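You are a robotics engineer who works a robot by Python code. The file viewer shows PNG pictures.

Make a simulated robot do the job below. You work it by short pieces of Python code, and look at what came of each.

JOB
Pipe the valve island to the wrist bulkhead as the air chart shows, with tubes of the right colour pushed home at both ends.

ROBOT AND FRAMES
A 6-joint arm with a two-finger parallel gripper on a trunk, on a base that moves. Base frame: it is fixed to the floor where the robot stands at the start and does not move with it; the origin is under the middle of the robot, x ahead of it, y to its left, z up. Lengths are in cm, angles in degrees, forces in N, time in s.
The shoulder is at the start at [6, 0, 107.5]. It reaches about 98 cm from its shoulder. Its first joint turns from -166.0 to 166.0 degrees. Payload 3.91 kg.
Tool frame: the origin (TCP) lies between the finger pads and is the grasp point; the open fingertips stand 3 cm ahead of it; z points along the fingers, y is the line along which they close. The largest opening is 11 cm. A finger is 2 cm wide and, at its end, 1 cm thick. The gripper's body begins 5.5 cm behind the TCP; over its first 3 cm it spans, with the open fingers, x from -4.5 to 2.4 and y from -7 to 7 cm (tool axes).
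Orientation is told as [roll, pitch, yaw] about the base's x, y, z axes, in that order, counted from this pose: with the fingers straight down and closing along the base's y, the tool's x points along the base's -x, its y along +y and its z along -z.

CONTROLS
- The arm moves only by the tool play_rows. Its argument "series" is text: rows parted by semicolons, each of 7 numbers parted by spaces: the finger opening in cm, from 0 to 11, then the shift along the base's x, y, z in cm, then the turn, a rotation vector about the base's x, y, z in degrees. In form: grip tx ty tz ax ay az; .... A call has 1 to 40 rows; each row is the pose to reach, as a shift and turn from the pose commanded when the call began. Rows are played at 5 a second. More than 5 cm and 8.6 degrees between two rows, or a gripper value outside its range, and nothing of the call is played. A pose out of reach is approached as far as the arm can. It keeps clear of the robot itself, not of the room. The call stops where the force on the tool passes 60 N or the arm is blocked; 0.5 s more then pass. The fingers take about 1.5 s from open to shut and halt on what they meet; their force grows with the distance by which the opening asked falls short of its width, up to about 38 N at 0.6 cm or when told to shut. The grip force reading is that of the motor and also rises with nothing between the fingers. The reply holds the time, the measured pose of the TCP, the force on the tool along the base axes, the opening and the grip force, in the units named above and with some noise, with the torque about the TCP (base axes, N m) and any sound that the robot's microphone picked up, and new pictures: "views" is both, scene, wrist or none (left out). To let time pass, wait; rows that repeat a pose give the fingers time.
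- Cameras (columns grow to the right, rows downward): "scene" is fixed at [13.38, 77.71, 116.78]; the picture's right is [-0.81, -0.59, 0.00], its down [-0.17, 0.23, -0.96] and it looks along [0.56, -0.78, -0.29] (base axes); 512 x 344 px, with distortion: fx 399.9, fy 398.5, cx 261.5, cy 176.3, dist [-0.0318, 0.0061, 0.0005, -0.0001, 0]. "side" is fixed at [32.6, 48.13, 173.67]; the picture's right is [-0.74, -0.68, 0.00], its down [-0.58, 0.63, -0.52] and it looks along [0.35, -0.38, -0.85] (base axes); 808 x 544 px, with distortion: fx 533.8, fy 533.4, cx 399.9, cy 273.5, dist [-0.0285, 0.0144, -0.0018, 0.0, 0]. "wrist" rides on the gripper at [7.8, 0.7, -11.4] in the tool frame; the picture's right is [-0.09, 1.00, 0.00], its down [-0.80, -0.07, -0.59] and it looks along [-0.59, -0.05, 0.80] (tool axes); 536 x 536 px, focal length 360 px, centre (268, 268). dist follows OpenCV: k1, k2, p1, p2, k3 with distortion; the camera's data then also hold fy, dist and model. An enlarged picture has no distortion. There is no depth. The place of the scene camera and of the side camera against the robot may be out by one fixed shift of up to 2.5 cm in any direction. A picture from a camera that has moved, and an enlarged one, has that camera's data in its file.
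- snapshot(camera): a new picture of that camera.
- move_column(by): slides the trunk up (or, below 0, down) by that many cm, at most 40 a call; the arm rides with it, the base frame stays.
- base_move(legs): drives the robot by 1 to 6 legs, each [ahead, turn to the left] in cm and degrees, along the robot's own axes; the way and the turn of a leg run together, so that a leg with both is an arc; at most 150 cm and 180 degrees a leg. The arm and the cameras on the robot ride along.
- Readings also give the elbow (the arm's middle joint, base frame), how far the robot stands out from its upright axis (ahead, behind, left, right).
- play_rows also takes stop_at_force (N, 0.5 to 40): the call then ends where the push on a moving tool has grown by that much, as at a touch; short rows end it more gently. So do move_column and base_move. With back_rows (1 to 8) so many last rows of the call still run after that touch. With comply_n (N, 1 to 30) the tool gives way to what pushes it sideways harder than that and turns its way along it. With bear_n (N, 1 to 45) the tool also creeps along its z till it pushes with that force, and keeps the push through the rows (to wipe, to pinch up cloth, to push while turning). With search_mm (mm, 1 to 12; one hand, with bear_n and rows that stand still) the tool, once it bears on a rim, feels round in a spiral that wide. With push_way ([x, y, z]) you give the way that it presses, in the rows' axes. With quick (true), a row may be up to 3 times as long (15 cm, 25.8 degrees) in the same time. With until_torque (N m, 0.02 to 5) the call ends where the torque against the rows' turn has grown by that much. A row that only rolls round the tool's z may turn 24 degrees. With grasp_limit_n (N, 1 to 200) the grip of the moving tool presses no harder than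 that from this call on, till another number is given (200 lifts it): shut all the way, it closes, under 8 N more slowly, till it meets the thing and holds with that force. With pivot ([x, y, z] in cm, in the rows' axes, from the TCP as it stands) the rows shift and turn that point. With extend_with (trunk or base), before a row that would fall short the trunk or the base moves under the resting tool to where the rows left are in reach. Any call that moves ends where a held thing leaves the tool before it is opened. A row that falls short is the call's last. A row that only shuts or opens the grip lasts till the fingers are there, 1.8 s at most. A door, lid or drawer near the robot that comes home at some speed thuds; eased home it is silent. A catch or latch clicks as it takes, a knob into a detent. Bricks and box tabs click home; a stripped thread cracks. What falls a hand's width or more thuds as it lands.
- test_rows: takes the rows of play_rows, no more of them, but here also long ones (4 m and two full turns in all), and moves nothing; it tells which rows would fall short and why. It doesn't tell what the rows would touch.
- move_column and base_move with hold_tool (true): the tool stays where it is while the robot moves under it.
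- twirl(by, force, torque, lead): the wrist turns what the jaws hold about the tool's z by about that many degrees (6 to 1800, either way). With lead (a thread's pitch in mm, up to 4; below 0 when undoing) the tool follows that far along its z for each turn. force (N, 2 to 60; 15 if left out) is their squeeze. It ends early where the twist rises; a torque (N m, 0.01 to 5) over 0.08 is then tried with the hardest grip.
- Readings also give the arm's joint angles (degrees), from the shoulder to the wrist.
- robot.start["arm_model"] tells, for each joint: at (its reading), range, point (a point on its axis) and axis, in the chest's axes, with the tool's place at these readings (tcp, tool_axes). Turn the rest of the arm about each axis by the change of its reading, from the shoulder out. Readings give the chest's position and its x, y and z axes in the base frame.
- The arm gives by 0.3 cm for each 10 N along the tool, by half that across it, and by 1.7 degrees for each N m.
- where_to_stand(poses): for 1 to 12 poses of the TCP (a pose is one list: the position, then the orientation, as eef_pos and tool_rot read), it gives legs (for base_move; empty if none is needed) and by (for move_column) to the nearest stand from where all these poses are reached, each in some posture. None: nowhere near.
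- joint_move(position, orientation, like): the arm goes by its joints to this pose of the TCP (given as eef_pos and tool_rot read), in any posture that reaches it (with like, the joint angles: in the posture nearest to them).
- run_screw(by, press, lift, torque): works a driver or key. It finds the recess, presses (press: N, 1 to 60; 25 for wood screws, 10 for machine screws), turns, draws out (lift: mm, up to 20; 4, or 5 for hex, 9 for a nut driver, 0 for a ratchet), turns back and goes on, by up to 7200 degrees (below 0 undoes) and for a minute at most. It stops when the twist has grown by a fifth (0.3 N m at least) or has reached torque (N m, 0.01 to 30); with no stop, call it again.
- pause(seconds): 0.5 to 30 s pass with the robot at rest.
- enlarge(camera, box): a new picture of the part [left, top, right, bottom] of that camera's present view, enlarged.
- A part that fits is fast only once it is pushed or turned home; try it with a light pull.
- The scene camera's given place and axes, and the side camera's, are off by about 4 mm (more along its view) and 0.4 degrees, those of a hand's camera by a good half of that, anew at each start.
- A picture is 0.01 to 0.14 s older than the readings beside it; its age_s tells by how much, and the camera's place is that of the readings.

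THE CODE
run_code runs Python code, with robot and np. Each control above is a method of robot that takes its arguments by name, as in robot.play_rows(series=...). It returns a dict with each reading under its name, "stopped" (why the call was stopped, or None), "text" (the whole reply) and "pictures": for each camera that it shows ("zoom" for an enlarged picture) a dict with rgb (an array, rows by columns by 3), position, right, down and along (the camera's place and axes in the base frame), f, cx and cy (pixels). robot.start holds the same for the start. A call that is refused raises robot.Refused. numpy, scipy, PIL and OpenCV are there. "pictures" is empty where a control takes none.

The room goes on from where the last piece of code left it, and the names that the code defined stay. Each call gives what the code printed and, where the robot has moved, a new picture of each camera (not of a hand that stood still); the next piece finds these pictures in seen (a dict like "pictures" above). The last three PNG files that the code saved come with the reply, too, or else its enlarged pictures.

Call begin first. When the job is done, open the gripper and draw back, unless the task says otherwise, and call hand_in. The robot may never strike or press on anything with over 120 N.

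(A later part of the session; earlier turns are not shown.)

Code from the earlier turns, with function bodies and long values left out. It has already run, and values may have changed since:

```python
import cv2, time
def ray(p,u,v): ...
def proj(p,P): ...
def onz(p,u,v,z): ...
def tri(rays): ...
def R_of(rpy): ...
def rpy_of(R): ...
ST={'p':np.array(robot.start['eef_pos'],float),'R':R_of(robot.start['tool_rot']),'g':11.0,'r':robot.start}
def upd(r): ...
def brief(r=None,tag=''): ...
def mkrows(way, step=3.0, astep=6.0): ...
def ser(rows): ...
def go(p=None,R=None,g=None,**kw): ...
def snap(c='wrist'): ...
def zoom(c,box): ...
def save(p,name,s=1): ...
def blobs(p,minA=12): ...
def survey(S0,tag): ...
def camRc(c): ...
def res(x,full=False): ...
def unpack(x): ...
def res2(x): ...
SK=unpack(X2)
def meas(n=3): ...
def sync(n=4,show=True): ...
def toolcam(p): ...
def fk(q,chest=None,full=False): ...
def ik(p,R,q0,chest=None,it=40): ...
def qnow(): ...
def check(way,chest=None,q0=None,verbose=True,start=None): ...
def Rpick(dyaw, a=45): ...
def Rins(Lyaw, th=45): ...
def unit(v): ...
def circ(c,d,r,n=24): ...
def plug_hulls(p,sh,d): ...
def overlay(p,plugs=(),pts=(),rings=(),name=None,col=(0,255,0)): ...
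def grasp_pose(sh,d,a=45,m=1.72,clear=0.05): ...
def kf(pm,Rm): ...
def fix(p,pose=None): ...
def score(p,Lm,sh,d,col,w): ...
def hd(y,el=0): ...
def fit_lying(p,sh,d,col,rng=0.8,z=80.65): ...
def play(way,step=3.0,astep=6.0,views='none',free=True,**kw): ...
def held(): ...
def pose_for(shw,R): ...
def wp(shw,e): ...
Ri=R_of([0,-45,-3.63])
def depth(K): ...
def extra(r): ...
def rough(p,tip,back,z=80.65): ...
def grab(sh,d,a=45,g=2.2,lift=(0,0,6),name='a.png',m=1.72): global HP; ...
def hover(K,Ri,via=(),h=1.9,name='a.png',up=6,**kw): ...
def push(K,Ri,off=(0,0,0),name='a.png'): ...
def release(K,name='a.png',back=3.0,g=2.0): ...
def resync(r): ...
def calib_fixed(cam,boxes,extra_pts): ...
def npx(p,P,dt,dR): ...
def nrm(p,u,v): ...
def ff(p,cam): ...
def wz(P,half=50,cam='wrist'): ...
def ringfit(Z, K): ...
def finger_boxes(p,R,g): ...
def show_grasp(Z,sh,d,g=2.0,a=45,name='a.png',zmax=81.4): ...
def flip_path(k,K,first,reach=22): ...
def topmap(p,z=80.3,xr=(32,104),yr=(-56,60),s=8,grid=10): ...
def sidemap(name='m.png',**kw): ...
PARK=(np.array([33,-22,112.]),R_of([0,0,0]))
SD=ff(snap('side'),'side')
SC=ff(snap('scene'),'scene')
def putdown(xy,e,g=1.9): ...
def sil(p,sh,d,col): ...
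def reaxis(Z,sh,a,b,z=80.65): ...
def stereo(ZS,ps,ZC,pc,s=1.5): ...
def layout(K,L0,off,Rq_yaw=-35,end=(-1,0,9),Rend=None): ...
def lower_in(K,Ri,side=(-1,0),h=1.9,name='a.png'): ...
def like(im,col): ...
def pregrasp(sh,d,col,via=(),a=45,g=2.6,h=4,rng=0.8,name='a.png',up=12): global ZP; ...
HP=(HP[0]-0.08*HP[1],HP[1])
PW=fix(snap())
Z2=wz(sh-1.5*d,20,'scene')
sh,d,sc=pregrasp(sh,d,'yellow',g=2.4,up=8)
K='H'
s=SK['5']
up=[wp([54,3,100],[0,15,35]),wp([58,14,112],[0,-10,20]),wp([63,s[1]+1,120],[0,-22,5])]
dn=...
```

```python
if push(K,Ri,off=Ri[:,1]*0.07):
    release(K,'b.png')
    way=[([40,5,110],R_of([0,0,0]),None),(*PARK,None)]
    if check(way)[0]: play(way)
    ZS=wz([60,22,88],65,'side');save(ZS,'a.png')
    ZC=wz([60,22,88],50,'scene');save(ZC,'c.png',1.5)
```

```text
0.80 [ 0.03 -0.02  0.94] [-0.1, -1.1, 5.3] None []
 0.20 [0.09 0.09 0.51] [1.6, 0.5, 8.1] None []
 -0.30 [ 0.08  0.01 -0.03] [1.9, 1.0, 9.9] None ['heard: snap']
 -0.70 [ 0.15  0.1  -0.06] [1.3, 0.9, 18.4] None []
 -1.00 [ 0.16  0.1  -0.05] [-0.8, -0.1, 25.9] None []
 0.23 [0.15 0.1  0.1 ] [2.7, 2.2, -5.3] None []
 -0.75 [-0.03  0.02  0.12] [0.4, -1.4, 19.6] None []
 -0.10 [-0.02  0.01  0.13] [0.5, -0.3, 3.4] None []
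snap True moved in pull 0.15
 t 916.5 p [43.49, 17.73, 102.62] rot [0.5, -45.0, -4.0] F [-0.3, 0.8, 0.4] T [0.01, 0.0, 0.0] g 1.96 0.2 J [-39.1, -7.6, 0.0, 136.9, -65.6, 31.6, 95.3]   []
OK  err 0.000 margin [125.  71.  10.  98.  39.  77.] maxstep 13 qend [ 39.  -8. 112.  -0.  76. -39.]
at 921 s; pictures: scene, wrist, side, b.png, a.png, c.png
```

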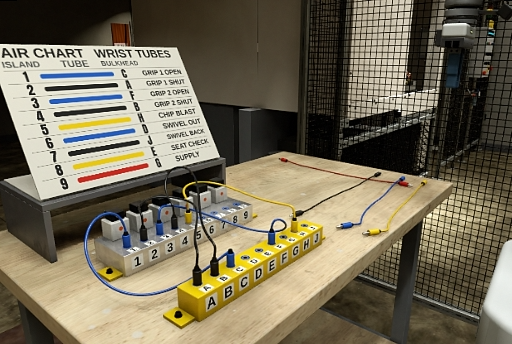

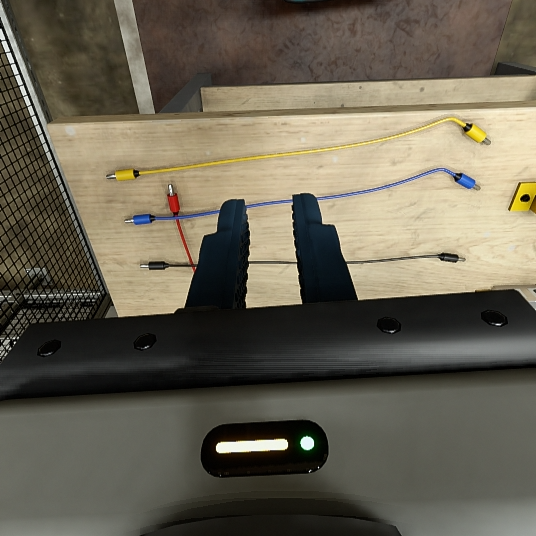

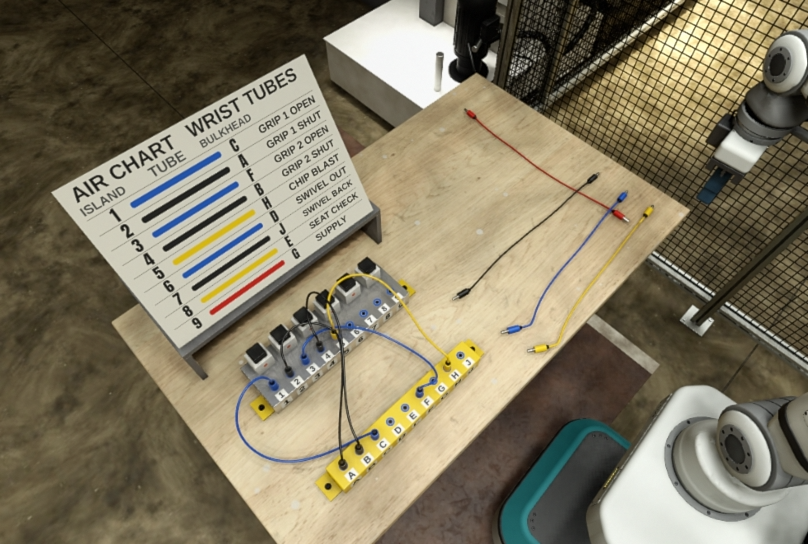

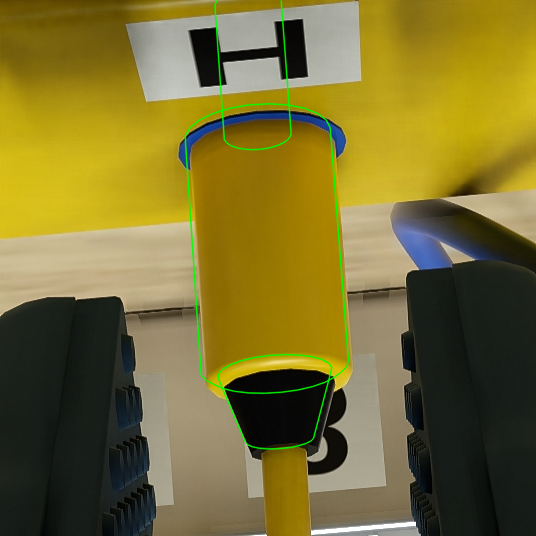

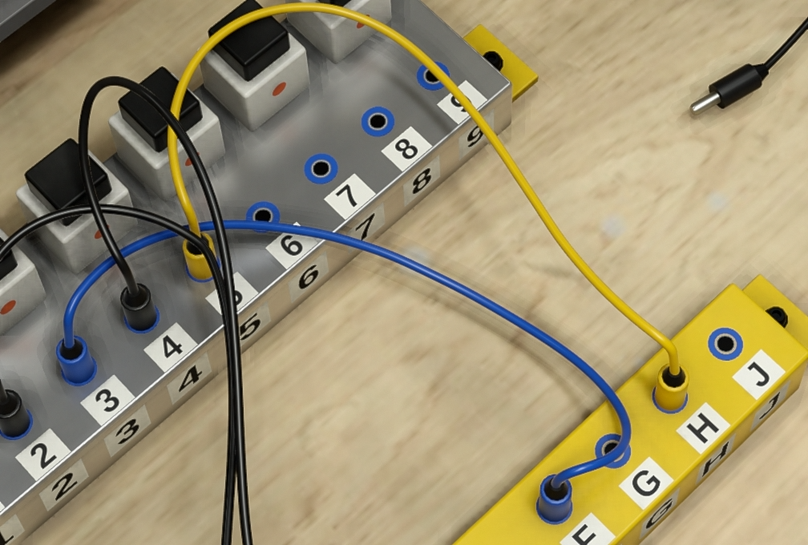

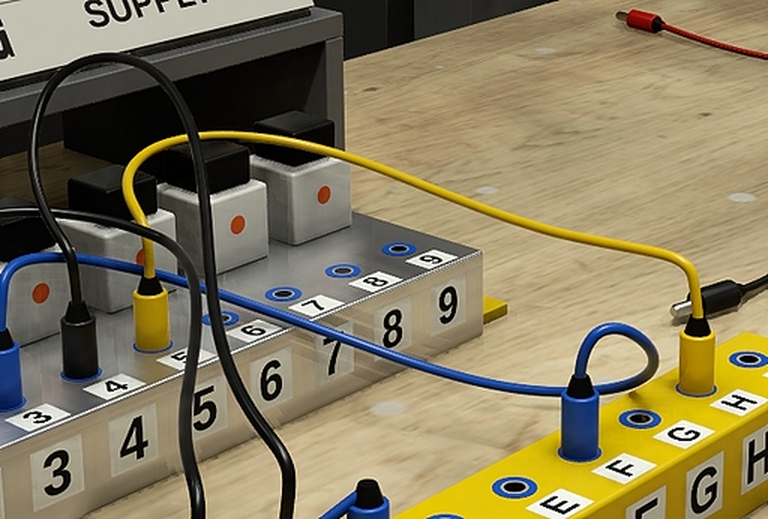

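```python
print('blue3');stereo(ZS,[(120,255),(180,231),(230,225),(265,226),(300,230),(350,242),(420,268),(520,325),(600,385),(625,425),(615,457),(580,470)],ZC,[(5,330),(10,272),(45,257),(100,262),(170,280),(240,303),(320,332),(400,360),(480,382),(560,391),(620,387),(650,372),(652,350),(635,333),(610,328),(588,340),(580,375)])
print('yel5');stereo(ZS,[(175,170),(185,80),(240,20),(320,8),(400,40),(460,100),(520,190),(580,275),(650,333)],ZC,[(150,275),(145,225),(127,185),(145,152),(200,136),(280,140),(350,158),(440,192),(520,222),(600,242),(670,253),(692,272),(697,315)])
```

```text
blue3
(120, 255) [[69.1, 29.4, 88.1]]
(180, 231) [[68.5, 26.7, 86.9]]
(230, 225) [[67.6, 24.8, 86.0]]
(265, 226) [[66.7, 23.7, 85.3]]
(300, 230) [[65.7, 22.6, 84.6]]
(350, 242) [[64.1, 21.3, 83.7]]
(420, 268) [[61.3, 19.8, 82.8]]
(520, 325) [[56.3, 18.8, 82.6]]
(600, 385) [[51.7, 18.9, 83.9], [51.1, 19.8, 86.6]]
(625, 425) [[49.4, 20.1, 85.5], [49.2, 20.4, 86.6]]
(615, 457) [[48.7, 21.6, 86.1], [48.5, 22.0, 87.5]]
(580, 470) [[49.5, 22.9, 85.9], [48.9, 23.6, 88.4]]
yel5
(175, 170) [[69.6, 25.6, 89.5], [69.3, 25.8, 90.3]]
(185, 80) [[73.7, 21.5, 86.8], [72.4, 22.3, 89.5]]
(240, 20) [[72.8, 18.6, 89.4]]
(320, 8) [[71.0, 15.6, 88.8]]
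(400, 40) [[67.6, 14.1, 88.1]]
(460, 100) [[63.8, 14.5, 87.8]]
(520, 190) [[58.9, 16.0, 88.1]]
(580, 275) [[54.3, 17.5, 88.7]]
(650, 333) [[50.5, 17.6, 89.0]]
at 921 s; pictures: none, as the robot has not moved
```

```python
PW=fix(snap());sh,d=rough(PW,(125,220.5),(156,218));print(sh,d)
Z2=wz(sh-1.5*d,14,'scene');overlay(Z2,[(sh,d)],name='b.png')
Z3=wz(sh-1.5*d,22,'side');overlay(Z3,[(sh,d)],name='c.png')
sh,d,sc=pregrasp(sh,d,'blue',g=2.4,via=[([42,-30,102],R_of([0,15,45]),2.4)],up=9)
```

```text
[ 46.93 -41.2   80.65] [-0.01 -1.    0.  ]
OK  err 0.000 margin [125.  76.  31.  77.  38.  99.] maxstep 6 qend [ 30.  35. 116. -87.  38. -43.]
fit [ 47.08 -41.09  80.65] [ 0.02 -1.    0.  ] score 0.73 moved [0.14 0.11 0.  ]
at 925 s; pictures: scene, wrist, side, b.png, c.png, a.png
```

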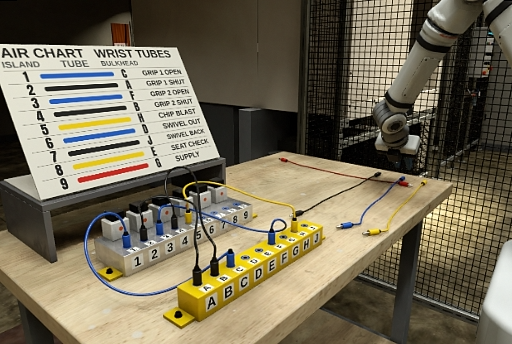

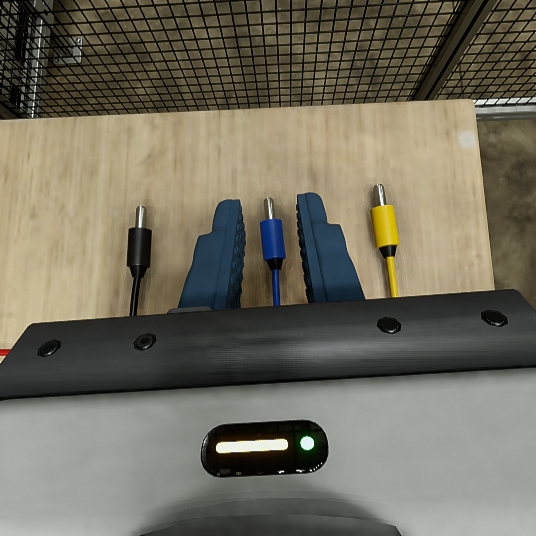

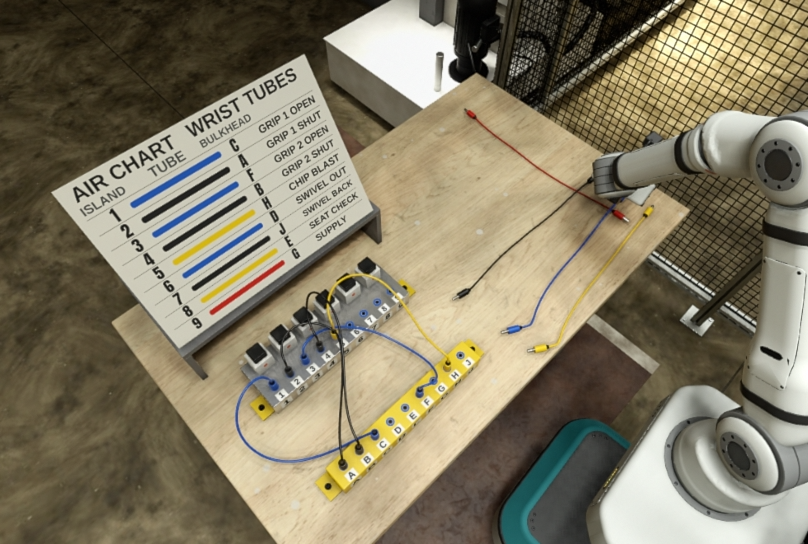

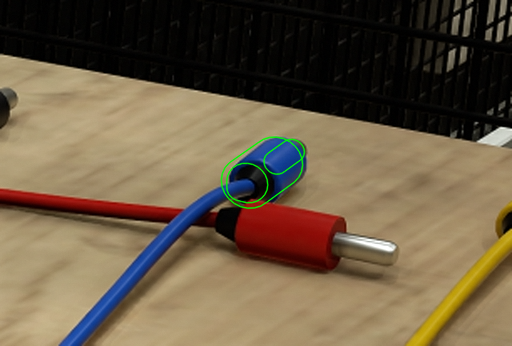

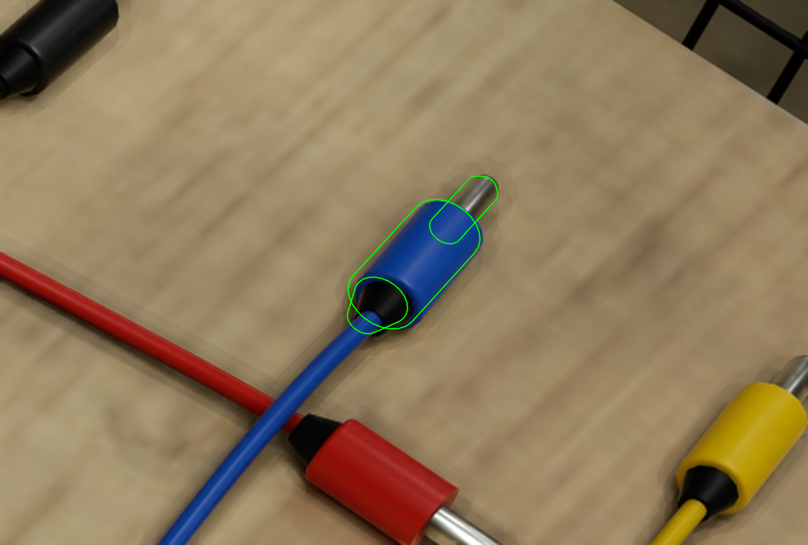

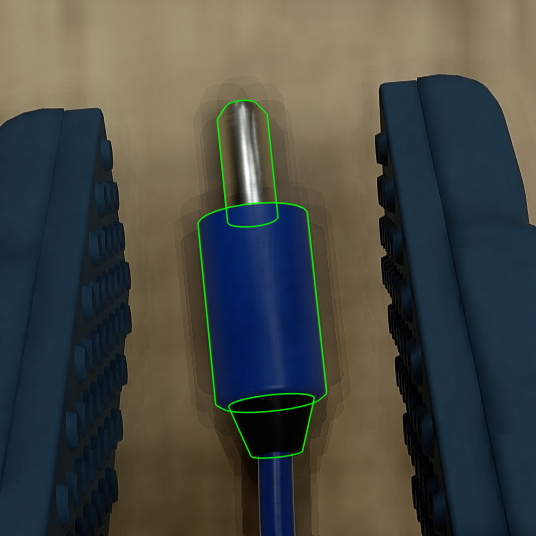

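```python
Z=grab(sh,d,g=2.2,lift=(0,2,8),m=1.85)
Rq=R_of([0,-45,-35])
way=[wp([47,-30,102],[0,20,80]),wp([48,-16,116],[0,0,50]),wp([49,-8,122],[0,-20,0]),wp([48,-6.5,120.5],Rq)]
if check(way)[0]: play(way,step=1.5);robot.pause(seconds=4);brief()
```

```text
grip 1.09 37.7 [0.1, 0.2, 0.3]
lifted 1.09 [-0.5, -0.4, 0.0] None (array([0.77, 0.  , 3.9 ]), array([0.71, 0.  , 0.71]))
OK  err 0.000 margin [136.  66.  29.  88.  25.  75.] maxstep 9 qend [ -6. -18. 111. -35.  55.  53.]
 t 940.8 p [46.04, -5.26, 123.8] rot [0.3, -45.2, -35.1] F [0.7, 0.6, 0.2] T [0.01, 0.0, -0.02] g 1.09 37.4 J [-6.3, -18.1, 0.0, 111.5, -34.8, 55.0, 53.7]   []
at 945 s; pictures: scene, wrist, side, a.png
```

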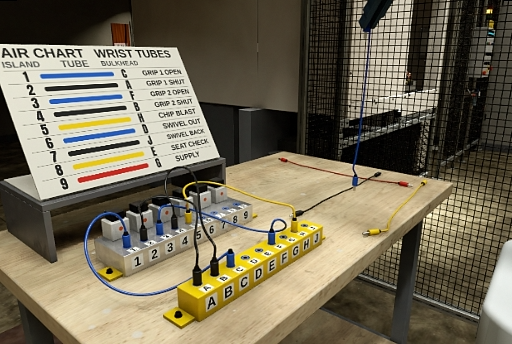

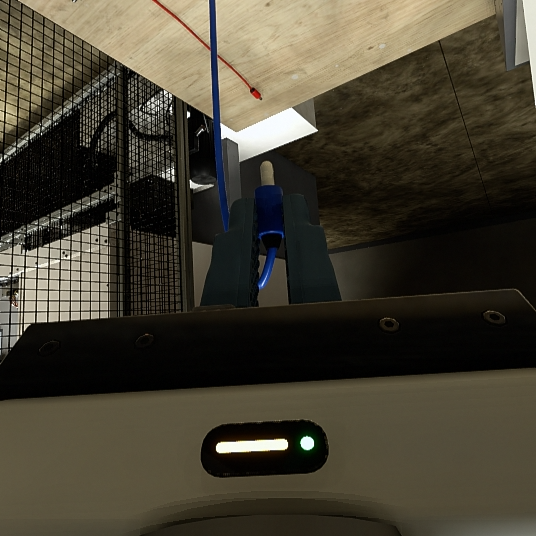

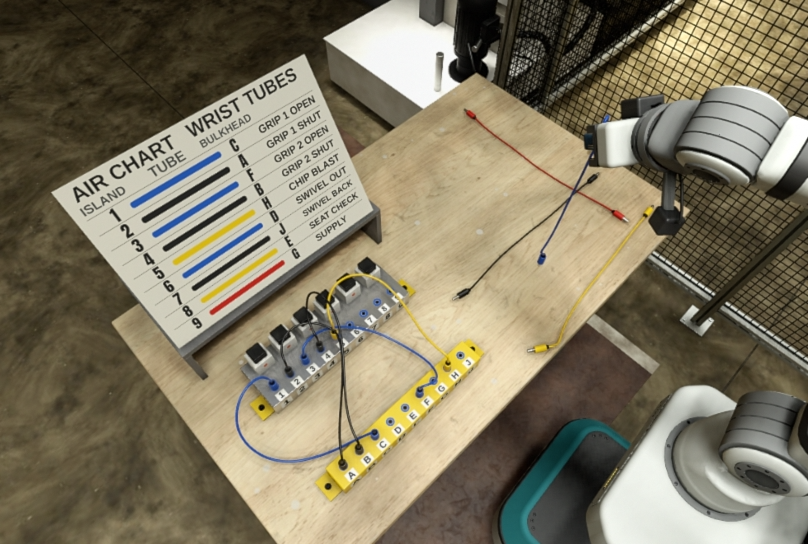

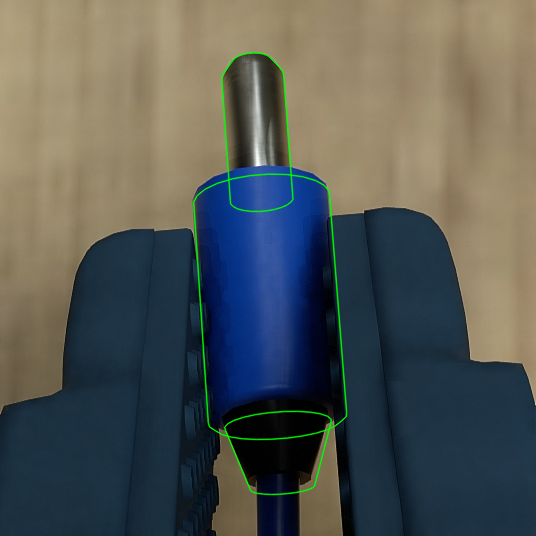

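```python
hp=tri([ray(SC,355,180),ray(SD,541,259)]);off=hp[0]-held()[0];print(hp,off)
assert abs(off[0])<7 and -9<off[1]<1 and -40<off[2]<-30
K='6'
layout(K,(50.5,-10),off,end=(-3,-7,9))
def fingers_ov(im,p,g=1.15,col=(255,0,255),s=1):
    for sg in (1,):
        Q=np.array([ST['p']+ST['R']@[x,sg*(g/2+t),z] for x,t,z in [(-1,1,0),(-1,1,3),(1,1,3),(1,1,0)]])
        cv2.polylines(im,[np.round(proj(p,Q)*s*16).astype(np.int32)],False,col,1,cv2.LINE_AA,4)
def sideview(name='b.png',half=20):
    Z=wz(held()[0],half,'scene');s=2;im=cv2.resize(Z['rgb'],None,fx=s,fy=s,interpolation=cv2.INTER_CUBIC)
    q=dict(Z);q['rgb']=im;q['f']=Z['f']*s;q['cx']=Z['cx']*s+0.5;q['cy']=Z['cy']*s+0.5
    o=overlay(q,[held()]);fingers_ov(o,q);save(o[100:600,250:780] if False else o,name);return q
ZQ=sideview()
Z=wz(held()[0]-0.7*held()[1],55);overlay(Z,[held()],name='a.png')
```

```text
(array([ 49.36, -10.27,  87.2 ]), [0.06435303253548955, 0.06435303253548962]) [  1.37  -3.77 -33.3 ]
OK  err 0.000 margin [158.  66.  30. 126.  60. 113.] maxstep 2 qend [ -6. -16. 117. -38.  49.  59.]
OK  err 0.000 margin [136.  68.  30.  68.  66.  52.] maxstep 6 qend [-28.  34. 108. -96.  22. 120.]
 t 954.8 p [62.29, 16.24, 96.28] rot [-0.2, -45.1, -3.4] F [-0.4, -0.4, -0.8] T [-0.02, 0.0, 0.0] g 1.09 38.3 J [-22.3, 18.5, 0.0, 116.4, -80.8, 18.2, 99.1]   []
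at 955 s; pictures: scene, wrist, side, b.png, a.png
```

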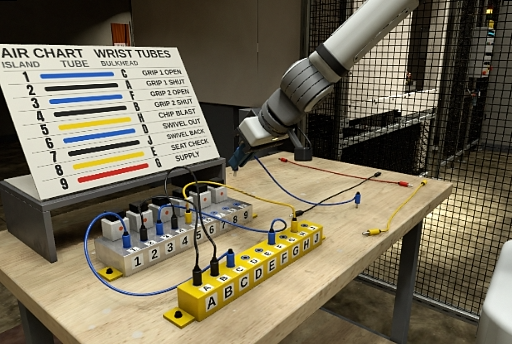

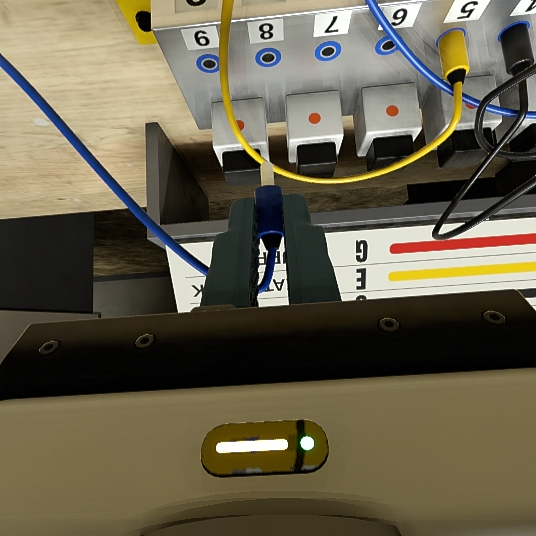

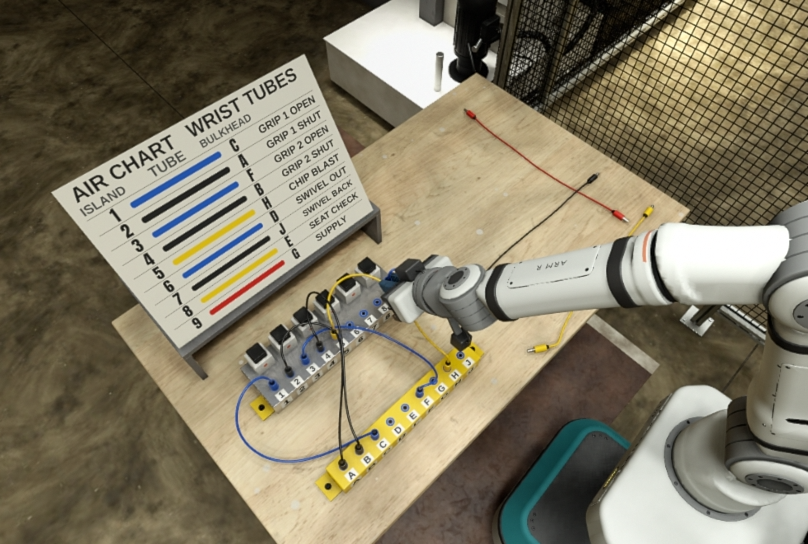

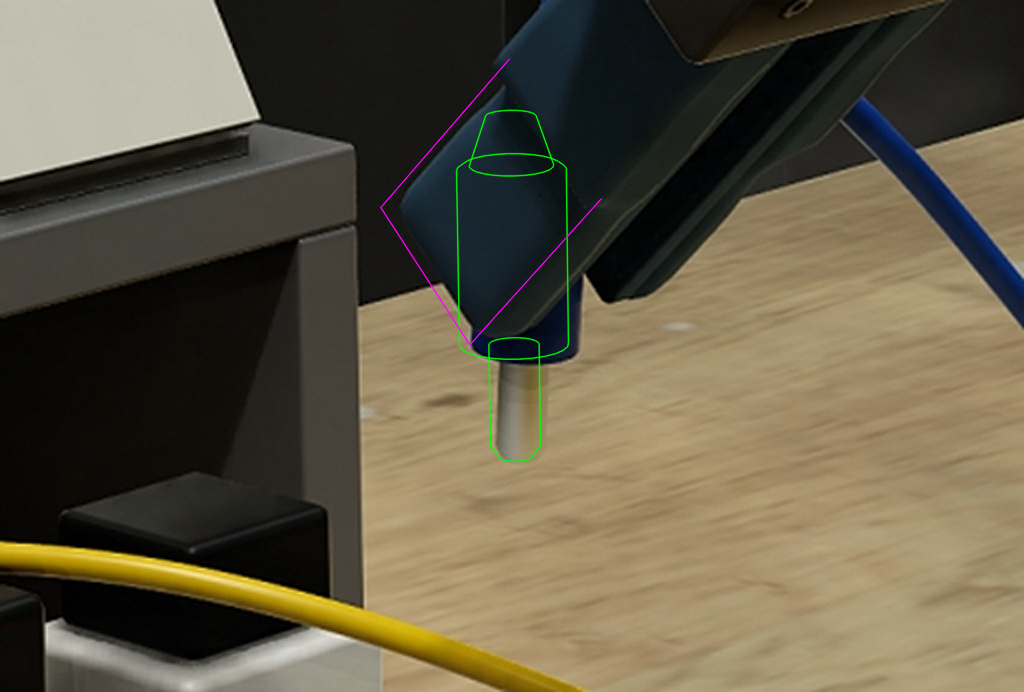

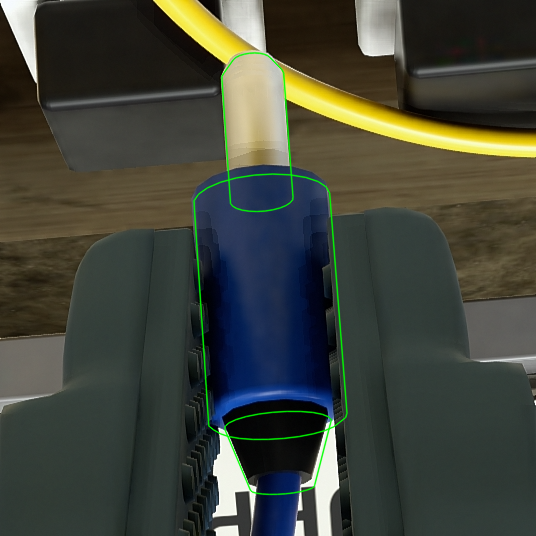

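```python
HP=(HP[0]+0.06*HP[1],np.array([np.sin(np.radians(40)),0,np.cos(np.radians(40))]))
Z=wz(held()[0]-0.7*held()[1],55);overlay(Z,[held()],name='c.png')
R6=R_of([0,-40,-3.63])
way=[wp(SK[K]+[0,-5,7],R6),wp(SK[K]+[0.4,-0.6,6],R6)]
if check(way+[wp(SK[K]+[0,0,-1],R6)])[0]:
    play(way,step=0.8);brief()
    Z=lower_in(K,R6,(0.4,-0.6))
    save(wz(SK[K]+[0,0,1.5],40,'side'),'b.png')
```

```text
OK  err 0.000 margin [137.  83.  31.  83.  93.  69.] maxstep 8 qend [-27.  35. 106. -79.  20. 103.]
 t 957.5 p [66.15, 22.61, 93.39] rot [0.1, -40.0, -3.6] F [-0.7, 0.0, -2.0] T [0.01, 0.01, 0.03] g 1.09 37.7 J [-26.5, 28.3, 0.0, 103.3, -57.7, 22.3, 79.6]   []
 t 960.7 p [65.68, 23.07, 89.51] rot [0.2, -40.0, -3.6] F [0.7, 0.0, 0.0] T [-0.06, -0.01, 0.01] g 1.09 37.9 J [-27.3, 31.7, 0.0, 105.1, -69.6, 20.5, 93.0]   []
ring [ 0.46  0.08 -0.02]
at 961 s; pictures: scene, wrist, side, c.png, a.png, b.png
```

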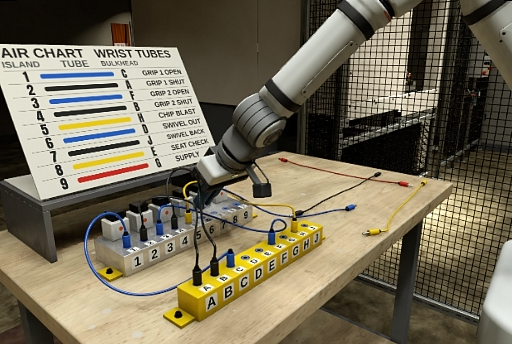

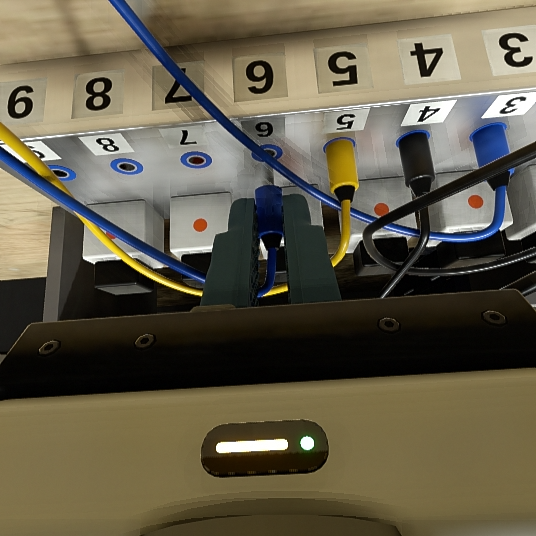

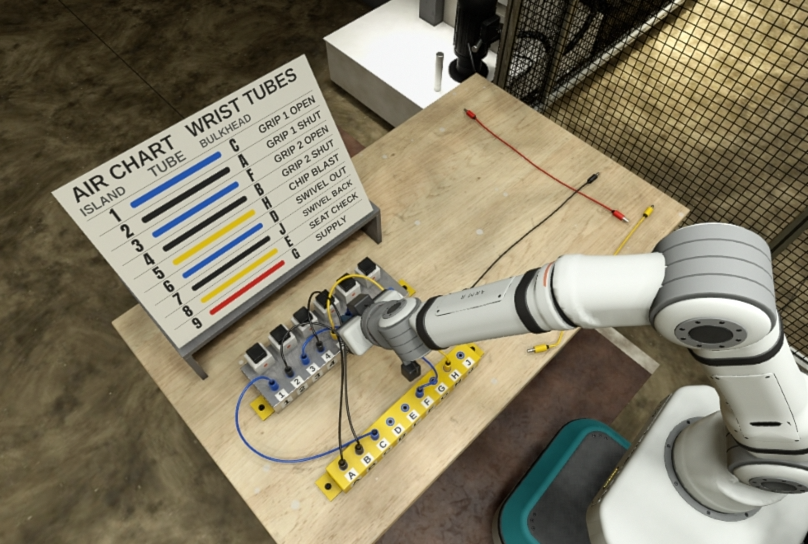

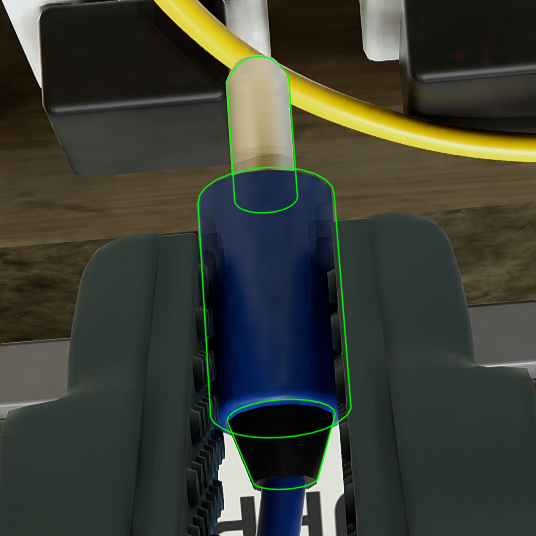

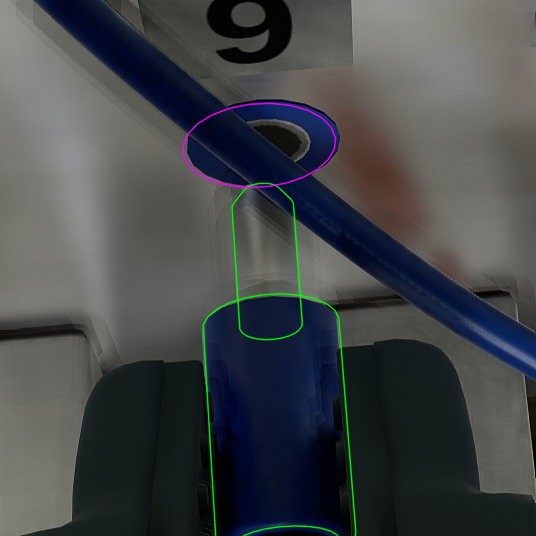

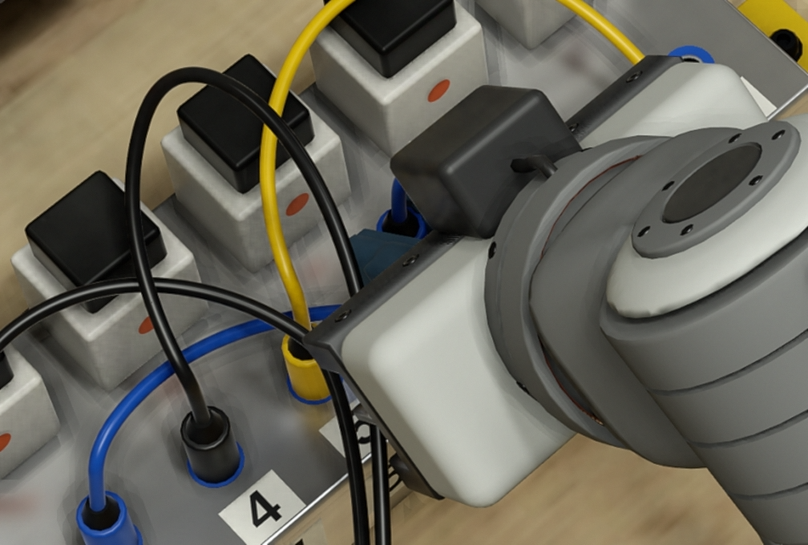

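```python
if push(K,R6,off=R6[:,1]*0.01):
    release(K,'b.png')
    way=[([58,5,108],R_of([0,0,0]),6),([56,-8,102],R_of([0,0,0]),11)]
    if check(way)[0]: play(way)
```

```text
0.80 [0.02 0.07 0.98] [-1.0, -0.2, 3.2] None []
 0.20 [-0.04 -0.04  0.58] [-0.1, -0.7, 7.1] None []
 -0.30 [-0.04  0.03  0.44] [-0.9, -1.4, 12.2] None []
 -0.70 [ 0.02  0.04 -0.15] [0.9, -0.1, 10.4] None ['heard: snap']
 -1.00 [ 0.02  0.03 -0.16] [-0.1, -1.5, 17.3] None []
 0.12 [ 0.03  0.02 -0.15] [0.2, 0.6, -2.6] None []
 -0.86 [ 0.03  0.03 -0.16] [-1.5, -1.5, 14.7] None []
 -0.21 [ 0.04  0.04 -0.16] [-0.5, -0.7, 3.8] None []
snap True moved in pull 0.00
 t 977.3 p [62.51, 23.34, 103.22] rot [-0.3, -39.8, -3.4] F [1.1, 0.3, 0.1] T [-0.04, 0.02, 0.03] g 1.96 0.1 J [-29.3, 17.8, 0.0, 102.6, -41.9, 31.7, 63.7]   []
OK  err 0.000 margin [135.  99.  44. 122.  40. 108.] maxstep 10 qend [ 9. 17. 98. -0. 65. -9.]
at 980 s; pictures: scene, wrist, side, a.png, b.png
```

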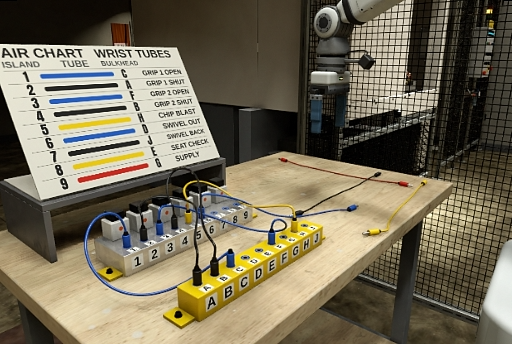

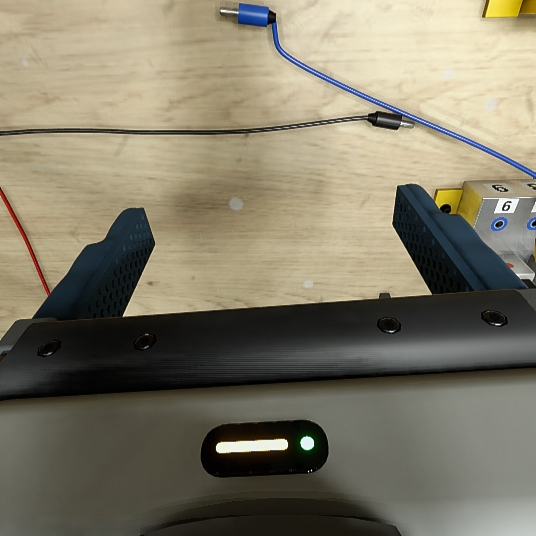

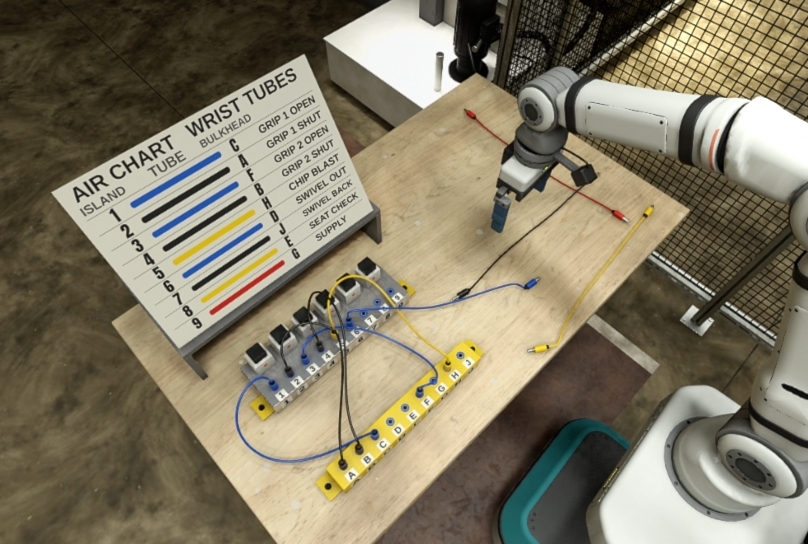

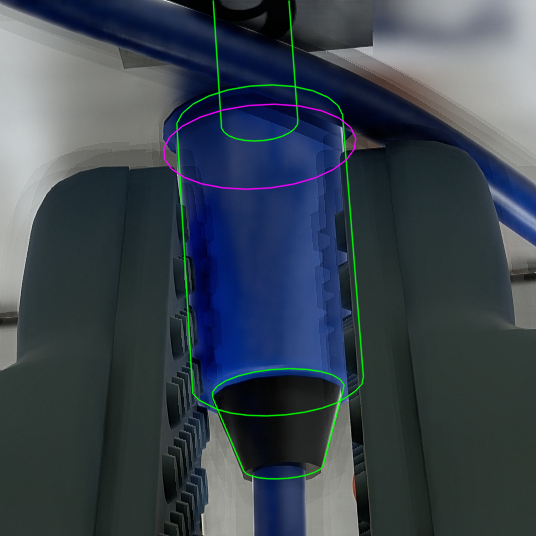

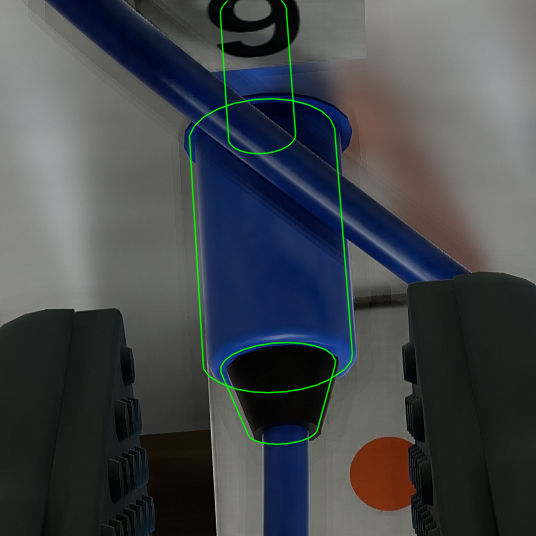

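```python
save(wz([65,15,86],35,'side'),'a.png')
save(wz([65,15,86],25,'scene'),'b.png',1.5)
PW=fix(snap());sh,d=rough(PW,(220,12),(276,17));print(sh,d)
Z2=wz(sh-1.5*d,18,'scene');overlay(Z2,[(sh,d)],name='c.png')
```

```text
[48.63 -9.52 80.65] [-0.16 -0.99  0.  ]
at 980 s; pictures: a.png, b.png, c.png
```

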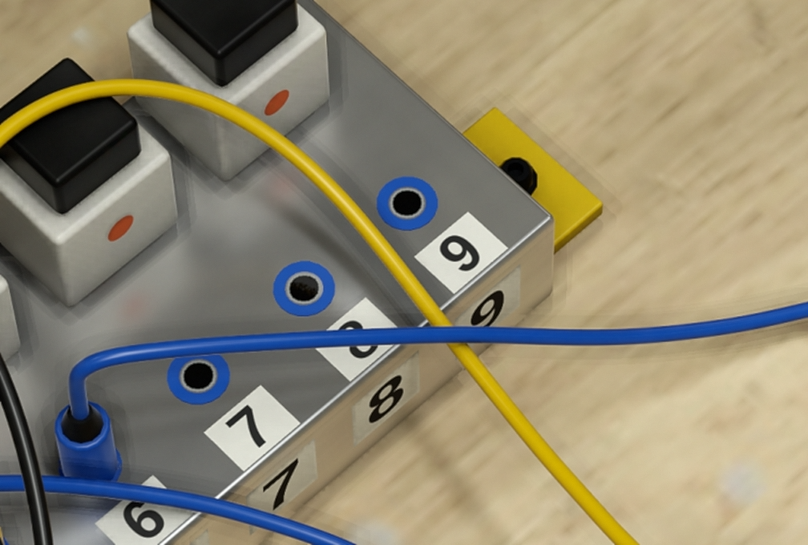

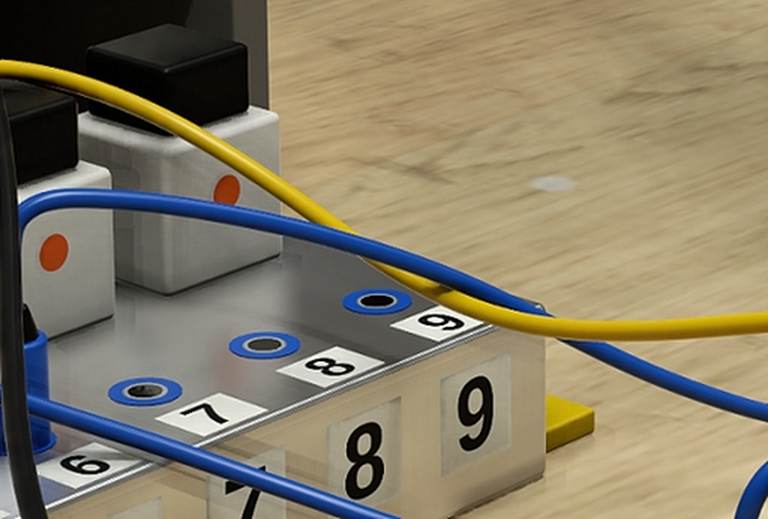

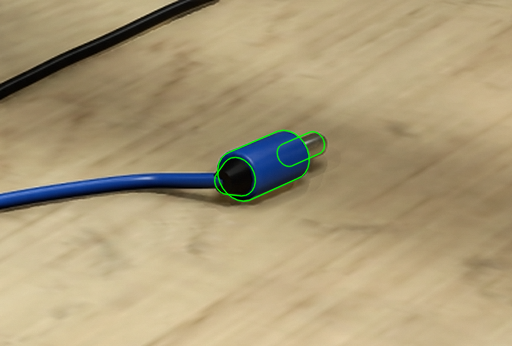

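```python
B=sh-2.2*d;a0=np.degrees(np.arctan2(d[1],d[0]));print(B,a0)
def arcpose(a,z=83.15,gap=1.55):
    u=hd(a);t=hd(a+90);p=B+u*3.1+t*gap;p[2]=z;return (p,R_of([0,0,a+90+20]),0.3)
p0=arcpose(a0,gap=2.1)
way=[(p0[0]+[0,0,10],p0[1],0.3),(p0[0]+[0,0,2],p0[1],0.3)]
arc=[arcpose(a0-da) for da in (0,20,40,60,80)]
if check(way+[p0]+arc)[0]:
    play(way);r=go(p0[0],step=0.5,stop_at_force=3)
    if not r['stopped']: r=play(arc,step=0.4,stop_at_force=4)
    brief();go(ST['p']+[0,0,5],step=1);go([52,-8,100],R_of([0,10,0]),11)
```

```text
[48.99 -7.35 80.65] -99.47877926123282
OK  err 0.000 margin [150.  91.  20. 164.  50. 115.] maxstep 4 qend [ 13.  22. 127.   0.  32.  57.]
 t 987.3 p [45.93, -8.96, 83.08] rot [0.1, -0.1, -69.7] F [-0.2, 0.2, -0.1] T [0.01, 0.02, 0.0] g 0.27 0.1 J [12.6, 21.6, 0.0, 127.1, 0.0, 31.1, 57.2]   []
at 991 s; pictures: scene, wrist, side
```

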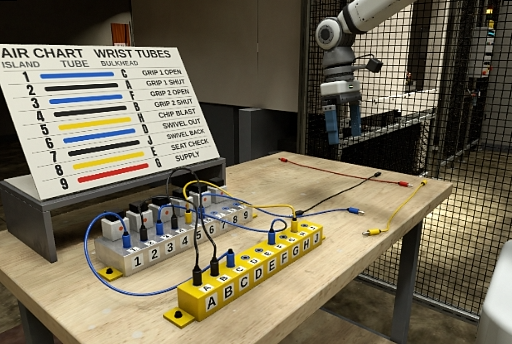

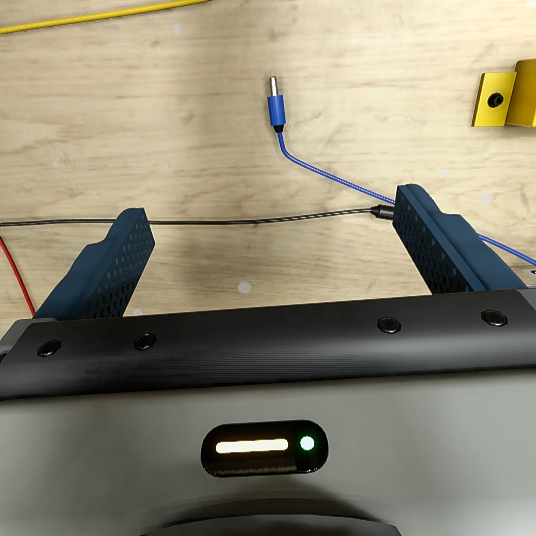

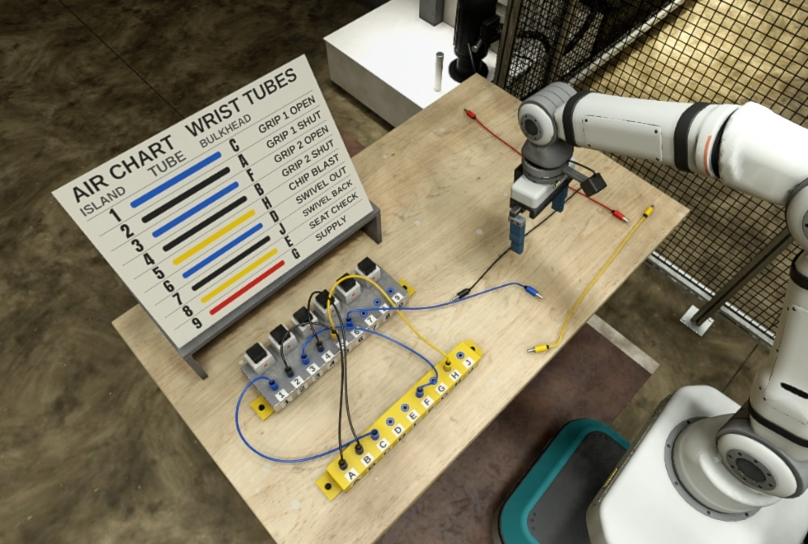

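```python
PW=fix(snap());sh,d=rough(PW,(273.5,76),(280,133));print(sh,d)
Z2=wz(sh-1.0*d,12,'scene')
sh,d,sc=pregrasp(sh,d,'blue',g=2.4,up=9)
overlay(Z2,[(sh,d)],name='b.png');print(sc)
```

```text
[46.77 -7.22 80.65] [-1.   -0.04  0.  ]
OK  err 0.000 margin [155.  72.  46. 158.  19. 164.] maxstep 3 qend [ 6. 46. 93. -6. 86. -6.]
fit [46.77 -7.26 80.65] [-1.   -0.04  0.  ] score 0.69 moved [ 0.   -0.04  0.  ]
0.6921343207359314
at 994 s; pictures: scene, wrist, side, a.png, b.png
```

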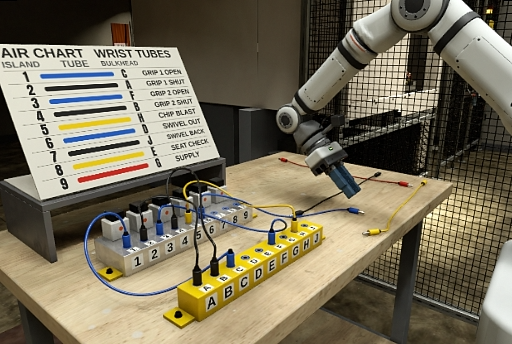

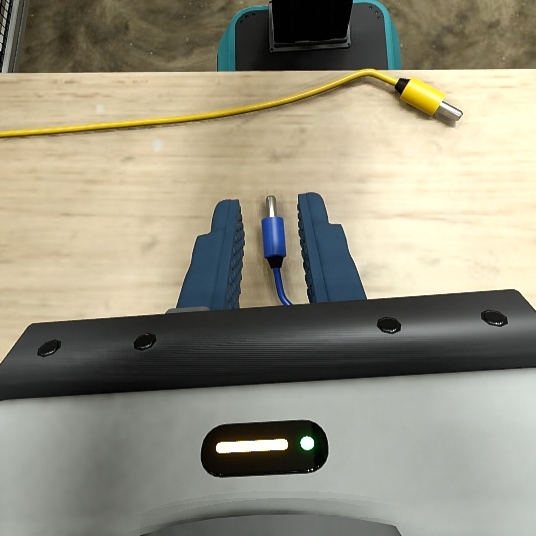

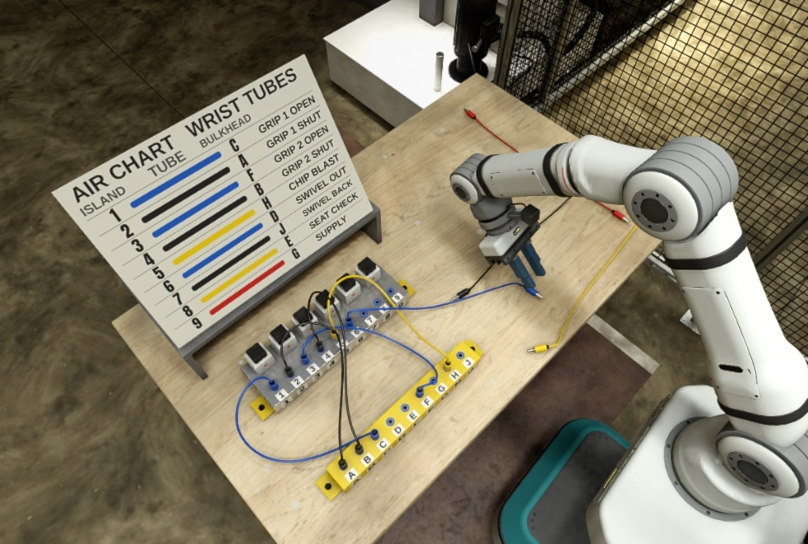

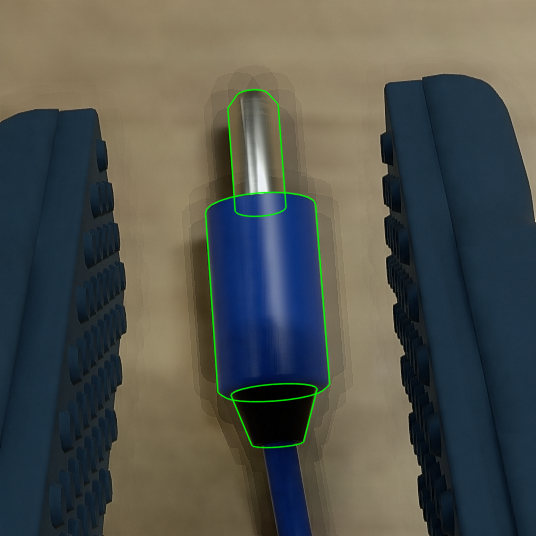

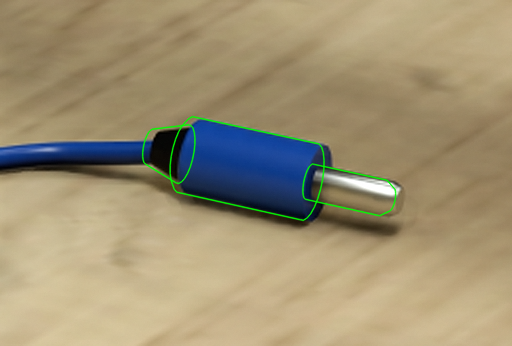

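```python
Z=grab(sh,d,g=2.1,lift=(1,2,8),name='c.png')
K='D';s=SK['6']
up=[wp([51,2,100],[0,15,20]),wp([57,12,112],[0,-10,15]),wp([63,s[1]+1,120],[0,-22,5])]
dn=[wp([61,s[1]+13,115],[0,-30,-5]),wp([54,s[1]+17,105],[0,-42,-20]),wp([49,35,98],[0,-45,-15]),wp(SK[K]+[-0.7,0,8],Ri)]
if check(up+dn+[wp(SK[K]+[0,0,-1],Ri)])[0]:
    r=play(up,step=2.0,stop_at_force=6);brief();save(snap('scene'),'b.png',1.3)
    if not r['stopped']: r=play(dn,step=2.0,stop_at_force=6);brief()
    if not r['stopped']: Z=lower_in(K,Ri,(-0.7,0))
```

```text
grip 1.15 38.2 [-0.3, 0.3, 0.5]
lifted 1.15 [0.8, -0.9, -0.4] None (array([0.68, 0.  , 3.81]), array([0.71, 0.  , 0.71]))
OK  err 0.000 margin [108.  78.  22.  70.  19.  34.] maxstep 6 qend [-49.  27. 125. -94.  35. 138.]
 t 1019.1 p [62.25, 23.95, 123.81] rot [0.1, -21.9, 5.1] F [0.5, -0.2, -1.2] T [0.01, 0.01, -0.01] g 1.15 37.9 J [-25.6, 21.0, 0.0, 60.2, -7.6, 78.3, 20.7]   []
 t 1037.4 p [47.21, 31.18, 95.11] rot [0.1, -44.9, -3.9] F [0.2, 0.1, 0.2] T [0.05, 0.0, 0.03] g 1.15 38.2 J [-50.3, 15.7, 0.0, 123.0, -74.7, 36.4, 115.7]   []
 t 1041.2 p [47.95, 31.18, 89.01] rot [0.0, -44.9, -3.8] F [0.6, 0.4, -0.7] T [0.0, -0.01, 0.01] g 1.15 37.8 J [-49.6, 23.0, 0.0, 124.5, -87.4, 34.6, 130.5]   []
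ring [ 1.    0.   -0.06]
at 1041 s; pictures: scene, wrist, side, c.png, b.png, a.png
```

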